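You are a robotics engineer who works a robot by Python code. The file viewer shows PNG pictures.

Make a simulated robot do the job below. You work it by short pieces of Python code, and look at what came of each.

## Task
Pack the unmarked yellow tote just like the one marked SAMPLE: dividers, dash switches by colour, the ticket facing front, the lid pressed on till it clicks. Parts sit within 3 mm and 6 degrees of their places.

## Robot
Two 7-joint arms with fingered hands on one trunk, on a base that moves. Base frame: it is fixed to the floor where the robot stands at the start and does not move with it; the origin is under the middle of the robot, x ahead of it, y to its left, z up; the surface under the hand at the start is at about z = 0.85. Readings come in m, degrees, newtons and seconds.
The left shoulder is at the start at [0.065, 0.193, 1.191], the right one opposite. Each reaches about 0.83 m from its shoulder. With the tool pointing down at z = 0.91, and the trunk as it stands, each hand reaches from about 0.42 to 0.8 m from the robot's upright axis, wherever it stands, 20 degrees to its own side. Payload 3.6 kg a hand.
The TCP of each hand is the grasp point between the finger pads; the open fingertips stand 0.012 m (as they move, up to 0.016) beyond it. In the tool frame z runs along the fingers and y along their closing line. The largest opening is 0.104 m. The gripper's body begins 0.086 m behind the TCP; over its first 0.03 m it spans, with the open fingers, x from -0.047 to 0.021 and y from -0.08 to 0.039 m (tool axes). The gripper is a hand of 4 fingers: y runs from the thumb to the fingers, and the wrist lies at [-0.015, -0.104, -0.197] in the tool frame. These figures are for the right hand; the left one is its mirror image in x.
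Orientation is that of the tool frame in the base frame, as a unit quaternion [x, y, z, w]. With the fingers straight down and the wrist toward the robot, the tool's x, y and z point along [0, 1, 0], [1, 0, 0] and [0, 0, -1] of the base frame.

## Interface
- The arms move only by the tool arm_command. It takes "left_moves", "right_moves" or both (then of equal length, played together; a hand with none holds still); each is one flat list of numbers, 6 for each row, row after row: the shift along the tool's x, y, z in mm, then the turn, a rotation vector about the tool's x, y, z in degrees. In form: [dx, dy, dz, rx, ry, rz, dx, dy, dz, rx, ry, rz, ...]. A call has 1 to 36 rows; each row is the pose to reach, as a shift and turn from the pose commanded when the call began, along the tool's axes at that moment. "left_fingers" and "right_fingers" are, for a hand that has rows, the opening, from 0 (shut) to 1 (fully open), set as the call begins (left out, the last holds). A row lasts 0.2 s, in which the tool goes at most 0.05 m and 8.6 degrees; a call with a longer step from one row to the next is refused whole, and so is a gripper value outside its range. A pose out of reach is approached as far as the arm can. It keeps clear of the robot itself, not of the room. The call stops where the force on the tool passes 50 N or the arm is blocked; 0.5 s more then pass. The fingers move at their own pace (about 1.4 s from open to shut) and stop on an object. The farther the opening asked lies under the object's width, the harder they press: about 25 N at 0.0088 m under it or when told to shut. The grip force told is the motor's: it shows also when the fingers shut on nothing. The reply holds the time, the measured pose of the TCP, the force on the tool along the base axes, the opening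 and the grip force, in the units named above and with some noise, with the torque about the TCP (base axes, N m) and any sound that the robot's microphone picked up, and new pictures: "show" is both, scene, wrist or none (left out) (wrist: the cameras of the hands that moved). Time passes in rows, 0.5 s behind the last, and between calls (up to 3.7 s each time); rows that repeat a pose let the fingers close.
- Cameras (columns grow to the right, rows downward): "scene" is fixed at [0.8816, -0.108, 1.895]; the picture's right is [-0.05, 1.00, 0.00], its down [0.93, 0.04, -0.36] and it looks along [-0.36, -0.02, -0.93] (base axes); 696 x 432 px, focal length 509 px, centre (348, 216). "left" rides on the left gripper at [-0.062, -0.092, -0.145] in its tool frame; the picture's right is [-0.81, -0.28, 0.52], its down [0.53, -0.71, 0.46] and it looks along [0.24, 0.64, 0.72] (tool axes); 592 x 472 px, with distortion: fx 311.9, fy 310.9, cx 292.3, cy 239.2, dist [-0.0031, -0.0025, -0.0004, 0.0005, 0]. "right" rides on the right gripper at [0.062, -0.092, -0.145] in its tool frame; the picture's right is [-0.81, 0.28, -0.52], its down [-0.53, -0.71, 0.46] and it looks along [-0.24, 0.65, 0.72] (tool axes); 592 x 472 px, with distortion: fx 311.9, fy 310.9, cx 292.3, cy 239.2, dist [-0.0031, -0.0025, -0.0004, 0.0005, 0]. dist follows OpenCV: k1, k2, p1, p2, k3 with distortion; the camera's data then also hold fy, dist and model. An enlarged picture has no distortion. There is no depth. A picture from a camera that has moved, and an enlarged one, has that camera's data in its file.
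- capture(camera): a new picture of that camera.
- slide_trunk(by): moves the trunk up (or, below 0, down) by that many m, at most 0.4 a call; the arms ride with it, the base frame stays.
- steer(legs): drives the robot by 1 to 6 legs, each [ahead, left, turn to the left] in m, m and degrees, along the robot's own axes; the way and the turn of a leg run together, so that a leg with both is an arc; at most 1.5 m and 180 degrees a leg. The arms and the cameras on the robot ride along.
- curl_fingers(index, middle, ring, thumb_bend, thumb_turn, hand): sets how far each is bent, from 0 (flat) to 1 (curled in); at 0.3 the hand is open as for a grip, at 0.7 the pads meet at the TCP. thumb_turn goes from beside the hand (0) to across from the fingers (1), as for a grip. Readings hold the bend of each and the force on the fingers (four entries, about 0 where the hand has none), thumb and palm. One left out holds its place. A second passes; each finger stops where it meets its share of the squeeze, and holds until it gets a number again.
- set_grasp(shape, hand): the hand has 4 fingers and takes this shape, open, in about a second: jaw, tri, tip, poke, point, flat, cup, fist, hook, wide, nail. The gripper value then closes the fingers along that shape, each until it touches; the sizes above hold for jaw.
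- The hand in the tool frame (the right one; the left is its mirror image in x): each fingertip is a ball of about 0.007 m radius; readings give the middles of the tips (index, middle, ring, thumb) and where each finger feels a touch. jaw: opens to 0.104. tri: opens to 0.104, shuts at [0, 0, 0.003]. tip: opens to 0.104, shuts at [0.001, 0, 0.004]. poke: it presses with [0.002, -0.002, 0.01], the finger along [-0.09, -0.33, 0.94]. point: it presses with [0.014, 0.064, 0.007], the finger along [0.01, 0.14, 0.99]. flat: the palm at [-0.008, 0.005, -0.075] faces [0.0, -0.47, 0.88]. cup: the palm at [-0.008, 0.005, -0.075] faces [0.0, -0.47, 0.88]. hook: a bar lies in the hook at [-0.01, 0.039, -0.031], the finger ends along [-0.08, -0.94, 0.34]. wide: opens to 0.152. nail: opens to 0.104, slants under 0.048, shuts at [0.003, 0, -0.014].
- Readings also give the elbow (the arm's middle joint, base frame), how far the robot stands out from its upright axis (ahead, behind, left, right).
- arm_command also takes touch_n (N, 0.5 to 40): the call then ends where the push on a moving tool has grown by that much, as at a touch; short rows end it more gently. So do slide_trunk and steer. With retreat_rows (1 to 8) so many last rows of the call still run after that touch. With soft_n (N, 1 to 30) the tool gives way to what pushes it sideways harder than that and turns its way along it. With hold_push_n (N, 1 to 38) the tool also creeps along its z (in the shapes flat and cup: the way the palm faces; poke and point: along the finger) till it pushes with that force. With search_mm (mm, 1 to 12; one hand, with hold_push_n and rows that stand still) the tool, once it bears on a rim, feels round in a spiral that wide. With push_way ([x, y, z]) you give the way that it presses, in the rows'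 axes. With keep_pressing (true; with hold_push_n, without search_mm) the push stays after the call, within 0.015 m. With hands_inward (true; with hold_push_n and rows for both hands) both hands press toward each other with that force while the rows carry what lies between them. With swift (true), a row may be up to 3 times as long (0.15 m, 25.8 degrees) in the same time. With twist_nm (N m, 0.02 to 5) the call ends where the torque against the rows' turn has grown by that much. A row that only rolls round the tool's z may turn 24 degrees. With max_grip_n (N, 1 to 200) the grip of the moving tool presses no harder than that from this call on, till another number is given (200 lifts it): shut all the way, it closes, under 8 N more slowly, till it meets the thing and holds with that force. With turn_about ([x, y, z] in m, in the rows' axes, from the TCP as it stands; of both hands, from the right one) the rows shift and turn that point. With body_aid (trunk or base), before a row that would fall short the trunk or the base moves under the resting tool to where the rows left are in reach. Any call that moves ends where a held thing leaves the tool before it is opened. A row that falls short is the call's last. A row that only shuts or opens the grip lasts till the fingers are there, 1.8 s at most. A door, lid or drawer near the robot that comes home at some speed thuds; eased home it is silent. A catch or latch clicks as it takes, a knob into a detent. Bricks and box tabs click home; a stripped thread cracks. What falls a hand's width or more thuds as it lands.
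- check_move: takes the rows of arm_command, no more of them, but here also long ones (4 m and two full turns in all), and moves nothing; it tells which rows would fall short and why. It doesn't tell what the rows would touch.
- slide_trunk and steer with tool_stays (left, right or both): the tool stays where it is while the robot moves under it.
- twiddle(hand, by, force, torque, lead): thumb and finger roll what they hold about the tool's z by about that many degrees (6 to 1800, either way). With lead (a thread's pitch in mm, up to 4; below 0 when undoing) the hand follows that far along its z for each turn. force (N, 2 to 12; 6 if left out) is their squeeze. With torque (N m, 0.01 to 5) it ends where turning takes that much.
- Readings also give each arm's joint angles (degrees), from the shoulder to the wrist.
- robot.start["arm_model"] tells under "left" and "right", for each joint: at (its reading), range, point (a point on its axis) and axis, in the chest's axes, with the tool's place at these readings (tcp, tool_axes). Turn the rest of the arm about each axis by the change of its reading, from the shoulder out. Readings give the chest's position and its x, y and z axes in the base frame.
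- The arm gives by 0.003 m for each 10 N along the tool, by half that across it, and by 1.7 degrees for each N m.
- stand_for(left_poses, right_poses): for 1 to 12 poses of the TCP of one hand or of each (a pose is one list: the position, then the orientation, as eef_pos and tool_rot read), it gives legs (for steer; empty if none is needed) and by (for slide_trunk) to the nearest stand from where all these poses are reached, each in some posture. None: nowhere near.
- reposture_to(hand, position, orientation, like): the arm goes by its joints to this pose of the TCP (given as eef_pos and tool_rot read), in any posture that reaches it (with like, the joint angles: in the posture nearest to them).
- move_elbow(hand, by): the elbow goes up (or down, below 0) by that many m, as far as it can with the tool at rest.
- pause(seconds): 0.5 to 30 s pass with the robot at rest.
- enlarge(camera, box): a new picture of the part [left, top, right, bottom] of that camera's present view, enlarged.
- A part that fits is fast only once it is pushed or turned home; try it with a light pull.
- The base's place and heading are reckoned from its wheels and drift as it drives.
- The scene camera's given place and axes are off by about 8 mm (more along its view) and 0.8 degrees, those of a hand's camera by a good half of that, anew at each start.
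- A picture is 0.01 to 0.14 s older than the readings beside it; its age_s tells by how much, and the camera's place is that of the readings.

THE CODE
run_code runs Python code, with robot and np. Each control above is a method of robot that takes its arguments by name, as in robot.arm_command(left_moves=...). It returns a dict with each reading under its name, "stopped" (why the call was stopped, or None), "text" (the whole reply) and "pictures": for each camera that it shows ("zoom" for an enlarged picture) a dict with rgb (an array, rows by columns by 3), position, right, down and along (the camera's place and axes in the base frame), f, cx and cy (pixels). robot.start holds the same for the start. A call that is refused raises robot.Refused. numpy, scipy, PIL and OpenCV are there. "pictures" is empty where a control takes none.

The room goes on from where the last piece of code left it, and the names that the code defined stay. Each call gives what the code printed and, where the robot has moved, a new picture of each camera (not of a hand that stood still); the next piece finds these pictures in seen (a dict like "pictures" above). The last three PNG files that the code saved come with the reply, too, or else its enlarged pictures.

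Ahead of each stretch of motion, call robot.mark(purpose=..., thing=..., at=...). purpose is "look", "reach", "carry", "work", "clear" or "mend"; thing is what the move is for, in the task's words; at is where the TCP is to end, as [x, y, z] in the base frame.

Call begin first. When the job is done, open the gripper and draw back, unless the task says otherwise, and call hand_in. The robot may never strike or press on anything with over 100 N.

Request:
begin()

```text
The code runs in /workdir/runs/start0.
time_s: 0.0
left_eef_pos: [0.5427, 0.1979, 1.1126]
left_tool_rot: [0.708, 0.707, 0.0, 0.0]
left_force: [0.2, -1.2, -0.2]
left_ft_torque: [0.02, 0.0, 0.01]
left_finger_gap: 0.1036
left_finger_force: 0.1
left_shape: jaw
left_bend: [0.3, 0.3, 0.3, 0.3, 0.97]
left_finger forces: [0.0, 0.0, 0.1, 0.0, 0.1, 0.0]
left_fingertips: [[-0.0061, 0.0579, 0.0024], [0.011, 0.0591, 0.0046], [0.0279, 0.0605, 0.001], [0.0006, -0.059, 0.0019]]
left_joint angles: [88.2, 33.0, -25.1, 110.0, 43.8, -115.1, 35.1]
left_elbow: [0.3167, 0.3532, 1.0884]
right_eef_pos: [0.4151, -0.2498, 1.173]
right_tool_rot: [0.707, 0.707, 0.0, 0.0]
right_force: [-1.5, 0.3, 0.4]
right_ft_torque: [0.01, 0.02, -0.02]
right_finger_gap: 0.1036
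right_finger_force: 0.1
right_shape: jaw
right_bend: [0.3, 0.3, 0.3, 0.3, 0.97]
right_finger forces: [0.1, 0.0, 0.0, 0.1, 0.1, 0.0]
right_fingertips: [[0.006, 0.0579, 0.0022], [-0.0111, 0.0589, 0.0042], [-0.0278, 0.0586, 0.0], [-0.0002, -0.0587, 0.0027]]
right_joint angles: [22.9, 117.9, 30.3, 128.8, -81.1, 66.8, -126.6]
right_elbow: [0.1009, -0.461, 1.3493]
trunk travel left (down, up): [-0.423, 0.113]
robot x, y, heading: [0.0009, -0.0004, 0.3]
stands out: [0.619, 0.26, 0.428, 0.539]
chest position: [0.048, -0.0001, 1.1998]
chest axes: [[0.8974, 0.0, -0.4412], [0.0, 1.0, 0.0], [0.4412, 0.0, 0.8974]]
at 0 s; pictures: scene, right, left
```

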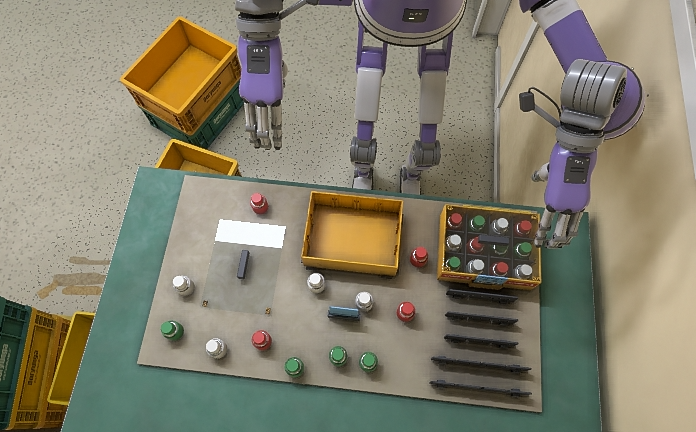

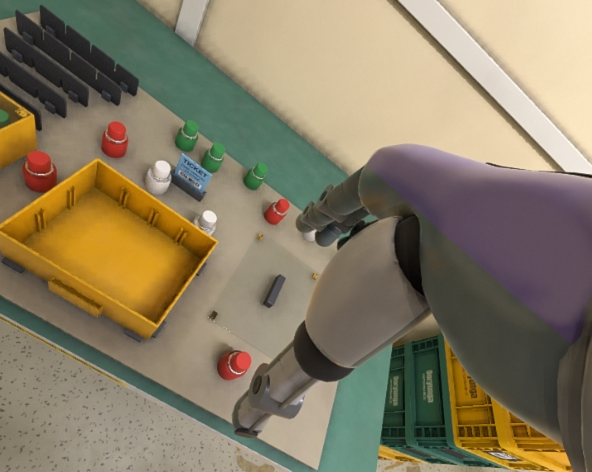

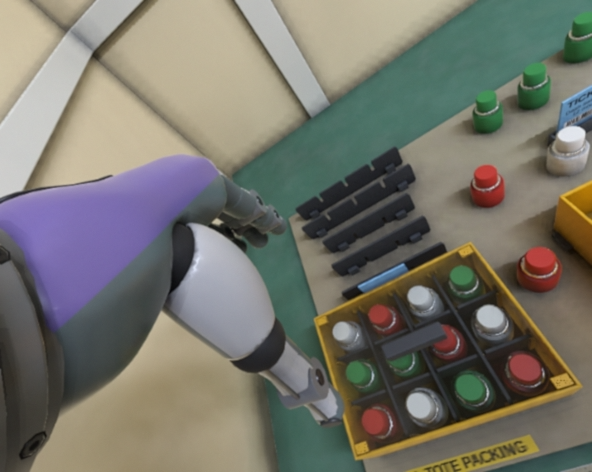

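```python
import json
print(robot.start.keys())
for k,v in robot.start['pictures'].items():
    print(k,{a:b for a,b in v.items() if a!='rgb'})
print(robot.start['arm_model'])
from PIL import Image
def save(p,name):
    Image.fromarray(np.asarray(p['rgb']).astype(np.uint8)).save(name)
Z={}
def zoom(cam,box,name=None):
    r=robot.enlarge(camera=cam,box=box)
    p=r['pictures']['zoom']
    if name:
        Z[name]=p; save(p,name+'.png')
    print(name,p['rgb'].shape,{a:b for a,b in p.items() if a!='rgb'})
    return p
zoom('scene',[425,190,555,300],'s_sample')
zoom('scene',[290,180,420,290],'s_tote')
zoom('scene',[420,275,550,410],'s_div')
```

```text
dict_keys(['stopped', 'text', 'time_s', 'left_eef_pos', 'left_tool_rot', 'left_force', 'left_ft_torque', 'left_finger_gap', 'left_finger_force', 'left_shape', 'left_bend', 'left_finger forces', 'left_fingertips', 'left_joint angles', 'left_elbow', 'right_eef_pos', 'right_tool_rot', 'right_force', 'right_ft_torque', 'right_finger_gap', 'right_finger_force', 'right_shape', 'right_bend', 'right_finger forces', 'right_fingertips', 'right_joint angles', 'right_elbow', 'trunk travel left (down, up)', 'robot x, y, heading', 'stands out', 'chest position', 'chest axes', 'pictures', 'arm_model'])
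scene {'position': array([ 0.8816, -0.108 ,  1.895 ]), 'right': array([-0.0453,  0.999 ,  0.    ]), 'down': array([ 0.931 ,  0.0422, -0.3627]), 'along': array([-0.3623, -0.0164, -0.9319]), 'f': 508.9, 'cx': 348.0, 'cy': 216.0, 'age_s': 0.063}
right {'position': array([ 0.325 , -0.1875,  1.3182]), 'right': array([ 0.274 , -0.8109,  0.5171]), 'down': array([-0.7115, -0.5326, -0.4583]), 'along': array([ 0.647 , -0.2423, -0.7229]), 'f': 311.9, 'cx': 292.3, 'cy': 239.2, 'fy': 310.9, 'dist': array([-0.0031, -0.0025, -0.0004,  0.0005,  0.    ]), 'model': 'radial', 'age_s': 0.044}
left {'position': array([0.4527, 0.1365, 1.2581]), 'right': array([-0.2755, -0.81  , -0.5177]), 'down': array([-0.7138,  0.5332, -0.4543]), 'along': array([ 0.644 ,  0.2443, -0.725 ]), 'f': 311.9, 'cx': 292.3, 'cy': 239.2, 'fy': 310.9, 'dist': array([-0.0031, -0.0025, -0.0004,  0.0005,  0.    ]), 'model': 'radial', 'age_s': 0.02}
{'left': {'at': [88.24, 33.0, -25.14, 110.04, 43.78, -115.06, 35.14], 'range': [[-66.0, 170.0], [-23.0, 147.0], [-147.0, 147.0], [2.0, 144.0], [-164.0, 164.0], [-115.0, 115.0], [-172.0, 172.0]], 'point': [[0.02, 0.1246, 0.0], [0.02, 0.1926, 0.0], [0.0985, 0.2436, -0.0024], [0.2891, 0.3522, 0.0182], [0.3106, 0.3155, 0.105], [0.302, 0.2134, 0.2719], [0.3511, 0.2134, 0.2471]], 'axis': [[0.0, -1.0, 0.0], [0.0306, 0.0, 0.9995], [-0.8383, -0.5447, 0.0257], [0.4798, -0.7592, -0.4397], [0.0439, 0.5213, -0.8522], [-0.2598, -0.8177, -0.5136], [-0.8924, 0.0002, 0.4512]], 'slides': [False, False, False, False, False, False, False], 'tcp': [0.4827, 0.1983, 0.1409], 'tool_axes': [[0.0001, 1.0, -0.0001], [0.8974, -0.0001, 0.4412], [0.4412, -0.0002, -0.8974]]}, 'right': {'at': [22.9, 117.93, 30.32, 128.8, -81.14, 66.77, -126.63], 'range': [[-66.0, 170.0], [-23.0, 147.0], [-147.0, 147.0], [2.0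, 144.0], [-164.0, 164.0], [-115.0, 115.0], [-172.0, 172.0]], 'point': [[0.02, -0.1246, 0.0], [0.02, -0.1926, 0.0], [0.0029, -0.2753, 0.0404], [-0.0187, -0.4614, 0.1564], [0.0437, -0.4091, 0.2085], [0.1609, -0.2646, 0.2696], [0.21, -0.2646, 0.2448]], 'axis': [[0.0, -1.0, 0.0], [-0.9212, 0.0, -0.3891], [-0.1822, -0.8835, 0.4314], [-0.7618, 0.4043, 0.5061], [0.5986, 0.7379, 0.3116], [-0.362, 0.5962, -0.7166], [0.8927, 0.0005, -0.4506]], 'slides': [False, False, False, False, False, False, False], 'tcp': [0.3417, -0.2495, 0.1388], 'tool_axes': [[-0.0007, 1.0, -0.0003], [0.8971, 0.0008, 0.4418], [0.4418, 0.0, -0.8971]]}}
s_sample (432, 696, 3) {'position': array([ 0.8816, -0.108 ,  1.895 ]), 'right': array([-0.0453,  0.999 ,  0.    ]), 'down': array([ 0.931 ,  0.0422, -0.3627]), 'along': array([-0.3623, -0.0164, -0.9319]), 'f': 1998.8, 'cx': -209.7, 'cy': 102.1, 'age_s': 0.063}
s_tote (432, 696, 3) {'position': array([ 0.8816, -0.108 ,  1.895 ]), 'right': array([-0.0453,  0.999 ,  0.    ]), 'down': array([ 0.931 ,  0.0422, -0.3627]), 'along': array([-0.3623, -0.0164, -0.9319]), 'f': 1998.8, 'cx': 320.5, 'cy': 141.4, 'age_s': 0.063}
s_div (432, 696, 3) {'position': array([ 0.8816, -0.108 ,  1.895 ]), 'right': array([-0.0453,  0.999 ,  0.    ]), 'down': array([ 0.931 ,  0.0422, -0.3627]), 'along': array([-0.3623, -0.0164, -0.9319]), 'f': 1628.6, 'cx': -90.4, 'cy': -188.8, 'age_s': 0.063}
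at 0 s; pictures: s_sample.png, s_tote.png, s_div.png
```

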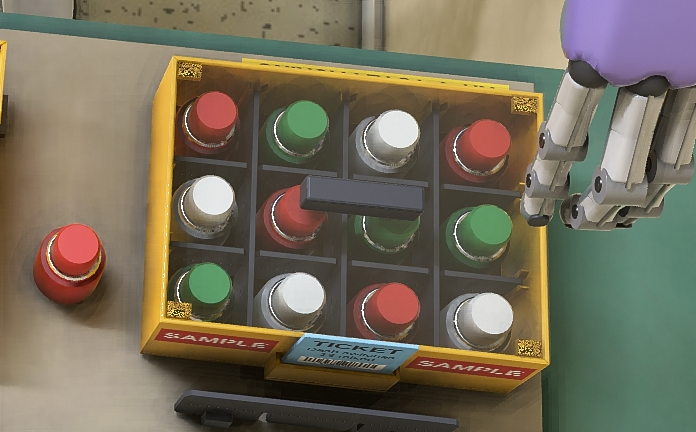

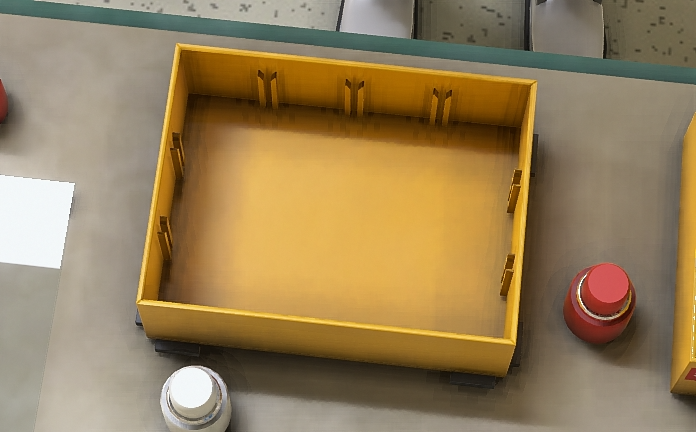

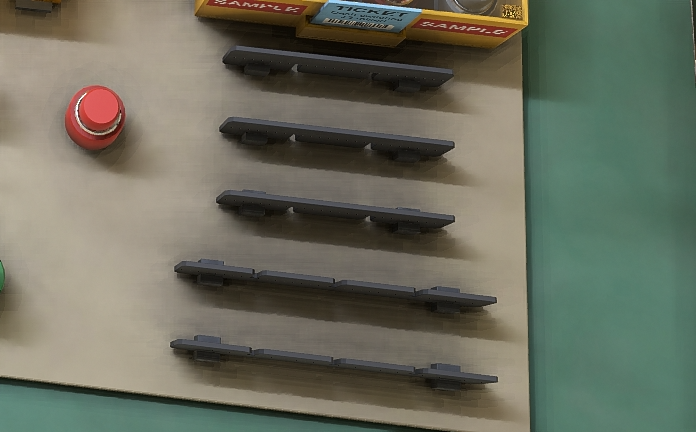

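```python
zoom('right',[0,140,240,350],'r_tote')
zoom('left',[280,130,460,310],'l_div')
zoom('left',[300,230,592,472],'l_sample')
```

```text
r_tote (476, 592, 3) {'position': array([ 0.325 , -0.1875,  1.3182]), 'right': array([ 0.274 , -0.8109,  0.5171]), 'down': array([-0.7115, -0.5326, -0.4583]), 'along': array([ 0.647 , -0.2423, -0.7229]), 'f': 700.4, 'cx': 685.3, 'cy': 224.5, 'age_s': 0.044}
l_div (476, 592, 3) {'position': array([0.4527, 0.1365, 1.2581]), 'right': array([-0.2755, -0.81  , -0.5177]), 'down': array([-0.7138,  0.5332, -0.4543]), 'along': array([ 0.644 ,  0.2443, -0.725 ]), 'f': 821.6, 'cx': 91.0, 'cy': 288.7, 'age_s': 0.02}
l_sample (476, 592, 3) {'position': array([0.4527, 0.1365, 1.2581]), 'right': array([-0.2755, -0.81  , -0.5177]), 'down': array([-0.7138,  0.5332, -0.4543]), 'along': array([ 0.644 ,  0.2443, -0.725 ]), 'f': 605.4, 'cx': -0.9, 'cy': 17.8, 'age_s': 0.02}
at 0 s; pictures: r_tote.png, l_div.png, l_sample.png
```

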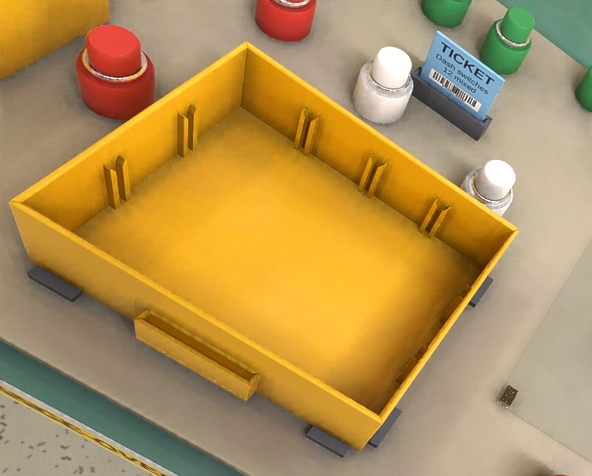

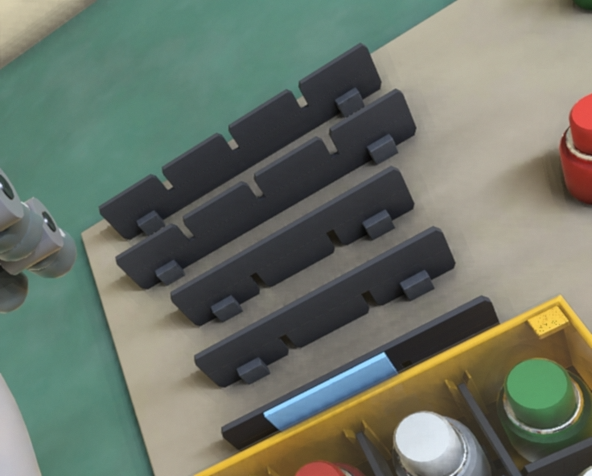

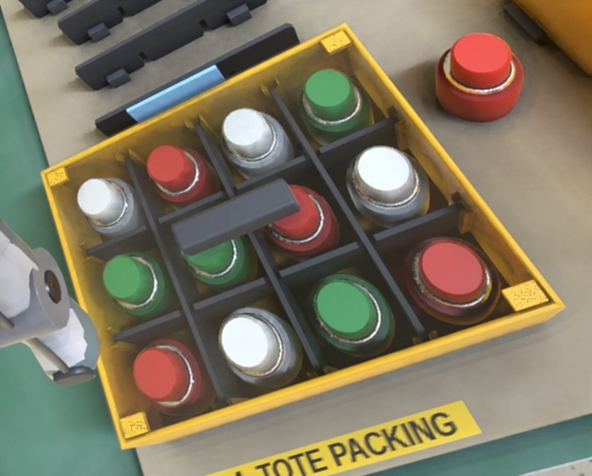

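```python
zoom('scene',[185,205,305,325],'s_lid')
zoom('scene',[300,265,400,335],'s_ticket')
zoom('right',[130,110,250,240],'r_ticket')
```

```text
s_lid (432, 696, 3) {'position': array([ 0.8816, -0.108 ,  1.895 ]), 'right': array([-0.0453,  0.999 ,  0.    ]), 'down': array([ 0.931 ,  0.0422, -0.3627]), 'along': array([-0.3623, -0.0164, -0.9319]), 'f': 1832.2, 'cx': 718.8, 'cy': 39.6, 'age_s': 0.063}
s_ticket (432, 696, 3) {'position': array([ 0.8816, -0.108 ,  1.895 ]), 'right': array([-0.0453,  0.999 ,  0.    ]), 'down': array([ 0.931 ,  0.0422, -0.3627]), 'along': array([-0.3623, -0.0164, -0.9319]), 'f': 3140.9, 'cx': 335.7, 'cy': -302.4, 'age_s': 0.063}
r_ticket (476, 592, 3) {'position': array([ 0.325 , -0.1875,  1.3182]), 'right': array([ 0.274 , -0.8109,  0.5171]), 'down': array([-0.7115, -0.5326, -0.4583]), 'along': array([ 0.647 , -0.2423, -0.7229]), 'f': 1136.9, 'cx': 669.5, 'cy': 473.0, 'age_s': 0.044}
at 0 s; pictures: s_lid.png, s_ticket.png, r_ticket.png
```

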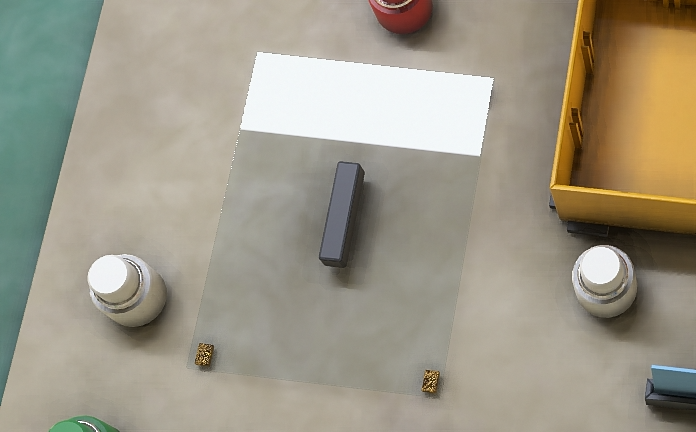

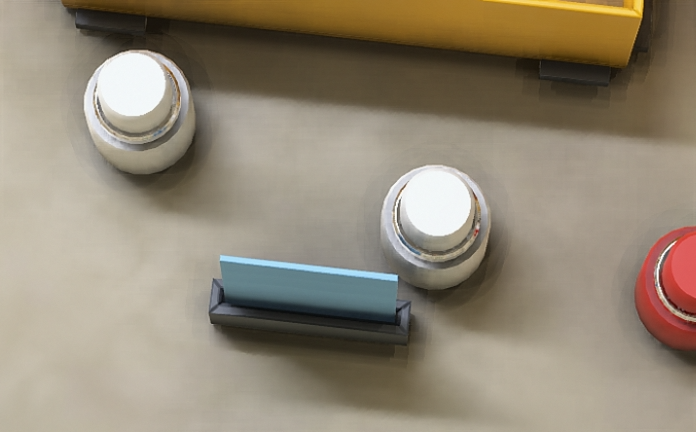

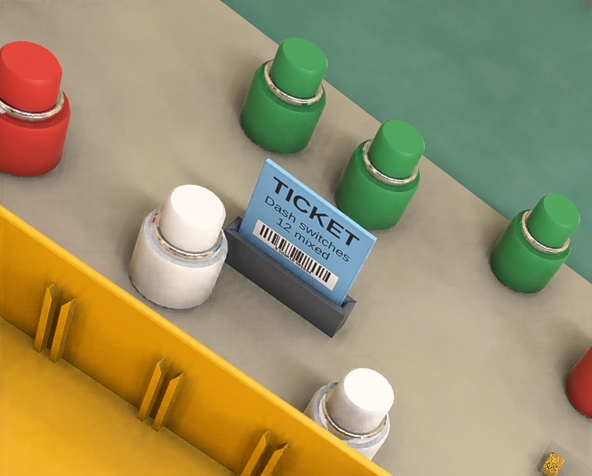

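```python
from scipy.spatial.transform import Rotation as Rot
import cv2
np.set_printoptions(precision=4,suppress=True,linewidth=160)
def ray(p,u,v):
    d=p['along']+p['right']*(u-p['cx'])/p['f']+p['down']*(v-p['cy'])/p.get('fy',p['f'])
    return np.array(p['position']),d/np.linalg.norm(d)
def onz(p,u,v,z):
    o,d=ray(p,u,v); return o+d*(z-o[2])/d[2]
def tri(*obs):
    A=np.zeros((3,3));b=np.zeros(3);rs=[]
    for p,u,v in obs:
        o,d=ray(p,u,v);M=np.eye(3)-np.outer(d,d);A+=M;b+=M@o;rs.append((o,M))
    X=np.linalg.solve(A,b)
    return X,[round(1000*np.linalg.norm(M@(X-o)),1) for o,M in rs]
def proj(p,X):
    X=np.asarray(X,float)-p['position']
    z=X@p['along']
    return np.stack([p['cx']+p['f']*(X@p['right'])/z,p['cy']+p.get('fy',p['f'])*(X@p['down'])/z],-1)
for a,b in [((177,44),(381,425)),((537,81),(10,203)),((516,345),(248,42)),((136,303),(518,230))]:
    print(tri((Z['s_tote'],*a),(Z['r_tote'],*b)))
print('sample')
for a,b in [((172,56),(565,310)),((544,94),(122,447)),((549,366),(41,174)),((160,326),(345,23))]:
    print(tri((Z['s_sample'],*a),(Z['l_sample'],*b)))
print('ticket')
for a,b in [((398,275),(268,159)),((220,256),(377,236))]:
    print(tri((Z['s_ticket'],*a),(Z['r_ticket'],*b)))
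for a,b in [((438,201),(194,205)),((134,84),(369,390))]:
    print(tri((Z['s_ticket'],*a),(Z['r_ticket'],*b)))
import time
def mosaic(cam,box,k=6):
    # high-resolution pinhole picture put together from enlarged tiles
    W,H=(696,432) if cam=='scene' else (592,472)
    tw,th=int(W/k),int(H/k)
    l,t,r,b=box
    nx=int(np.ceil((r-l)/(tw-8)));ny=int(np.ceil((b-t)/(th-8)))
    f0,cx0,cy0=(508.9,348,216) if cam=='scene' else (311.9,292.3,239.2)
    out=np.zeros(((b-t)*k,(r-l)*k,3),np.uint8);wt=np.zeros(out.shape[:2],np.float32)
    F=f0*k;CX=(cx0-l)*k;CY=(cy0-t)*k
    for i in range(nx):
        for j in range(ny):
            x0=min(max(0,l-4+i*(tw-8)),W-tw);y0=min(max(0,t-4+j*(th-8)),H-th)
            p=robot.enlarge(camera=cam,box=[x0,y0,x0+tw,y0+th])['pictures']['zoom']
            s=F/p['f'];M=np.array([[s,0,CX-s*p['cx']],[0,s,CY-s*p['cy']]])
            im=cv2.warpAffine(np.asarray(p['rgb']).astype(np.uint8),M,out.shape[1::-1],flags=cv2.INTER_LINEAR)
            h,w=p['rgb'].shape[:2]
            ww=np.minimum.outer(np.minimum(np.arange(h),np.arange(h)[::-1]),np.minimum(np.arange(w),np.arange(w)[::-1])).astype(np.float32)
            ww=cv2.warpAffine(ww,M,out.shape[1::-1])
            m=ww>wt;out[m]=im[m];wt[m]=ww[m]
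    q={a:p[a] for a in ('position','right','down','along')};q.update(rgb=out,f=F,cx=CX,cy=CY)
    return q
t0=time.time()
S0=mosaic('scene',[130,170,560,420]);save(S0,'S0.png');print(time.time()-t0,S0['rgb'].shape)
```

```text
(array([ 0.447 , -0.2042,  0.9126]), [np.float64(0.7), np.float64(0.7)])
(array([ 0.4603, -0.0081,  0.9189]), [np.float64(4.4), np.float64(4.4)])
(array([ 0.6077, -0.019 ,  0.9232]), [np.float64(3.3), np.float64(3.3)])
(array([ 0.5948, -0.2134,  0.9203]), [np.float64(1.2), np.float64(1.2)])
sample
(array([0.4635, 0.0756, 0.9128]), [np.float64(1.1), np.float64(1.1)])
(array([0.4772, 0.2727, 0.9134]), [np.float64(0.7), np.float64(0.7)])
(array([0.6248, 0.2622, 0.9148]), [np.float64(1.6), np.float64(1.6)])
(array([0.6132, 0.0657, 0.9163]), [np.float64(0.6), np.float64(0.6)])
ticket
(array([ 0.6959, -0.0949,  0.9317]), [np.float64(2.3), np.float64(2.3)])
(array([ 0.6929, -0.1502,  0.9326]), [np.float64(2.0), np.float64(2.0)])
(array([ 0.6678, -0.0821,  0.9119]), [np.float64(3.3), np.float64(3.3)])
(array([ 0.6346, -0.1831,  0.9102]), [np.float64(1.0), np.float64(1.0)])
18.027177810668945 (1500, 2580, 3)
at 0 s; pictures: none, as the robot has not moved
```

View /workdir/runs/start0/S0.png

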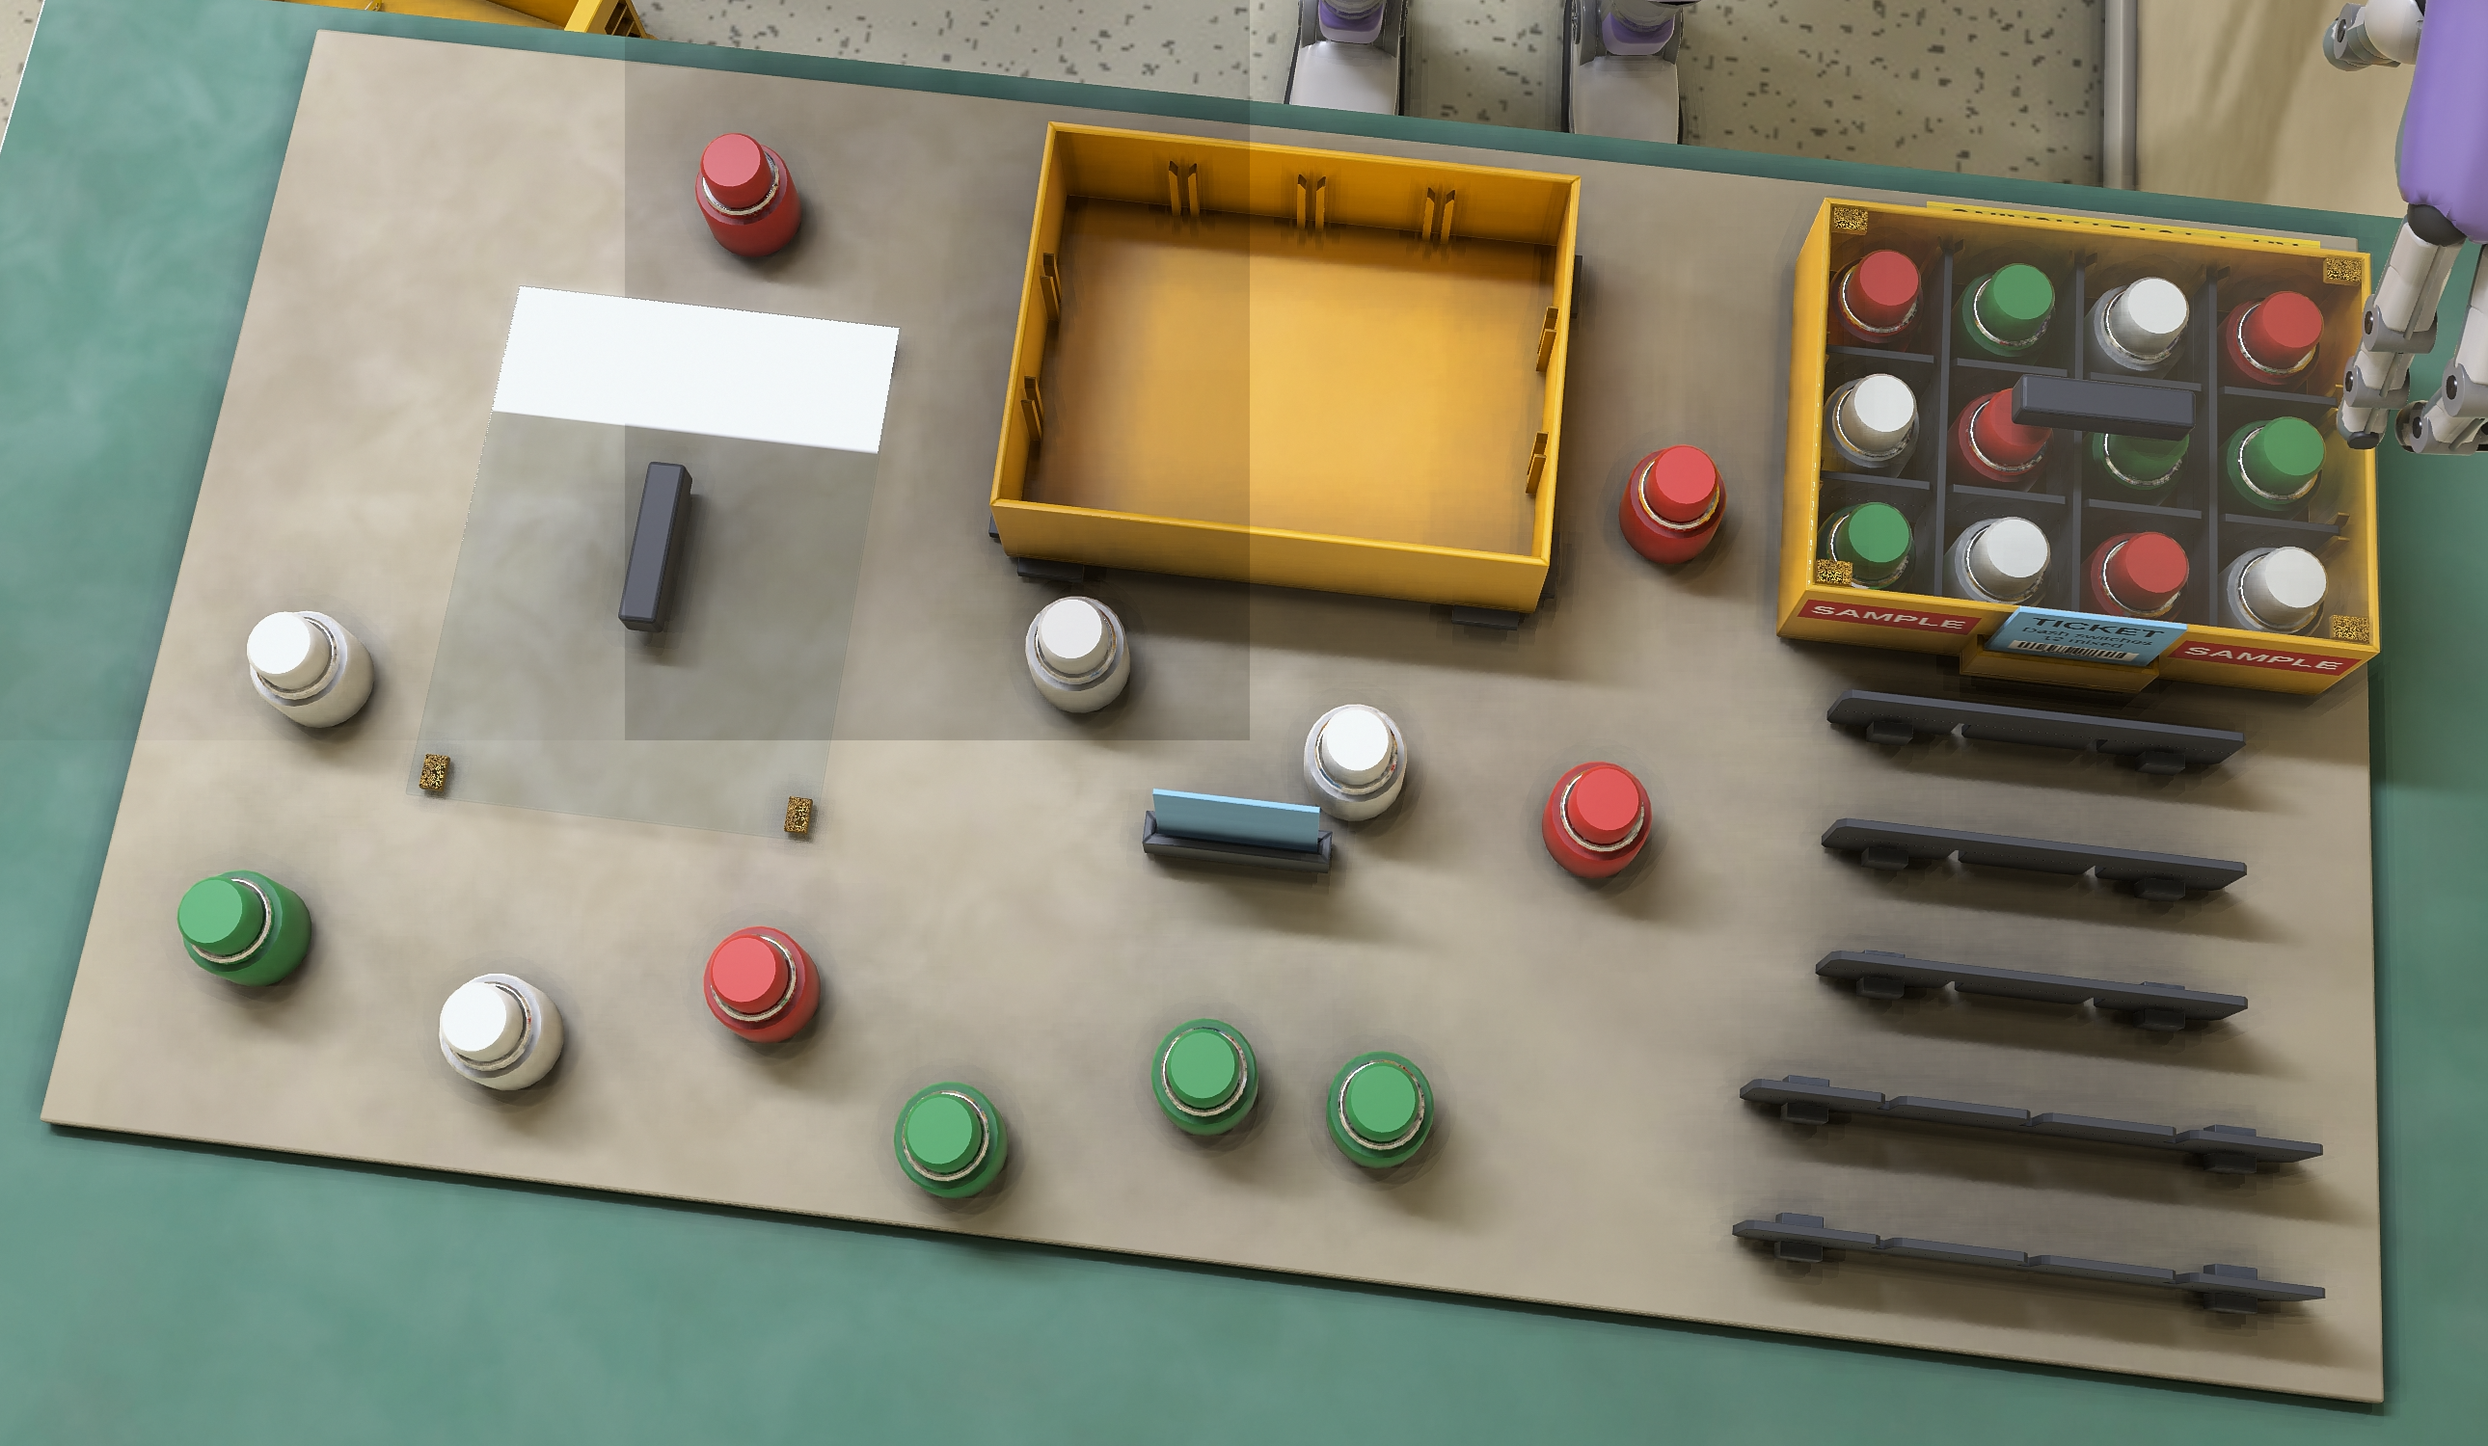

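```python
R0=mosaic('right',[0,0,340,400],5);save(R0,'R0.png')
L0=mosaic('left',[280,0,592,472],5);save(L0,'L0.png')
st0=robot.start
print(st0['right_eef_pos'],st0['right_tool_rot'],R0['position'],L0['position'])
```

```text
[0.4151, -0.2498, 1.173] [0.707, 0.707, 0.0, 0.0] [ 0.325  -0.1875  1.3182] [0.4527 0.1365 1.2581]
at 0 s; pictures: R0.png
```

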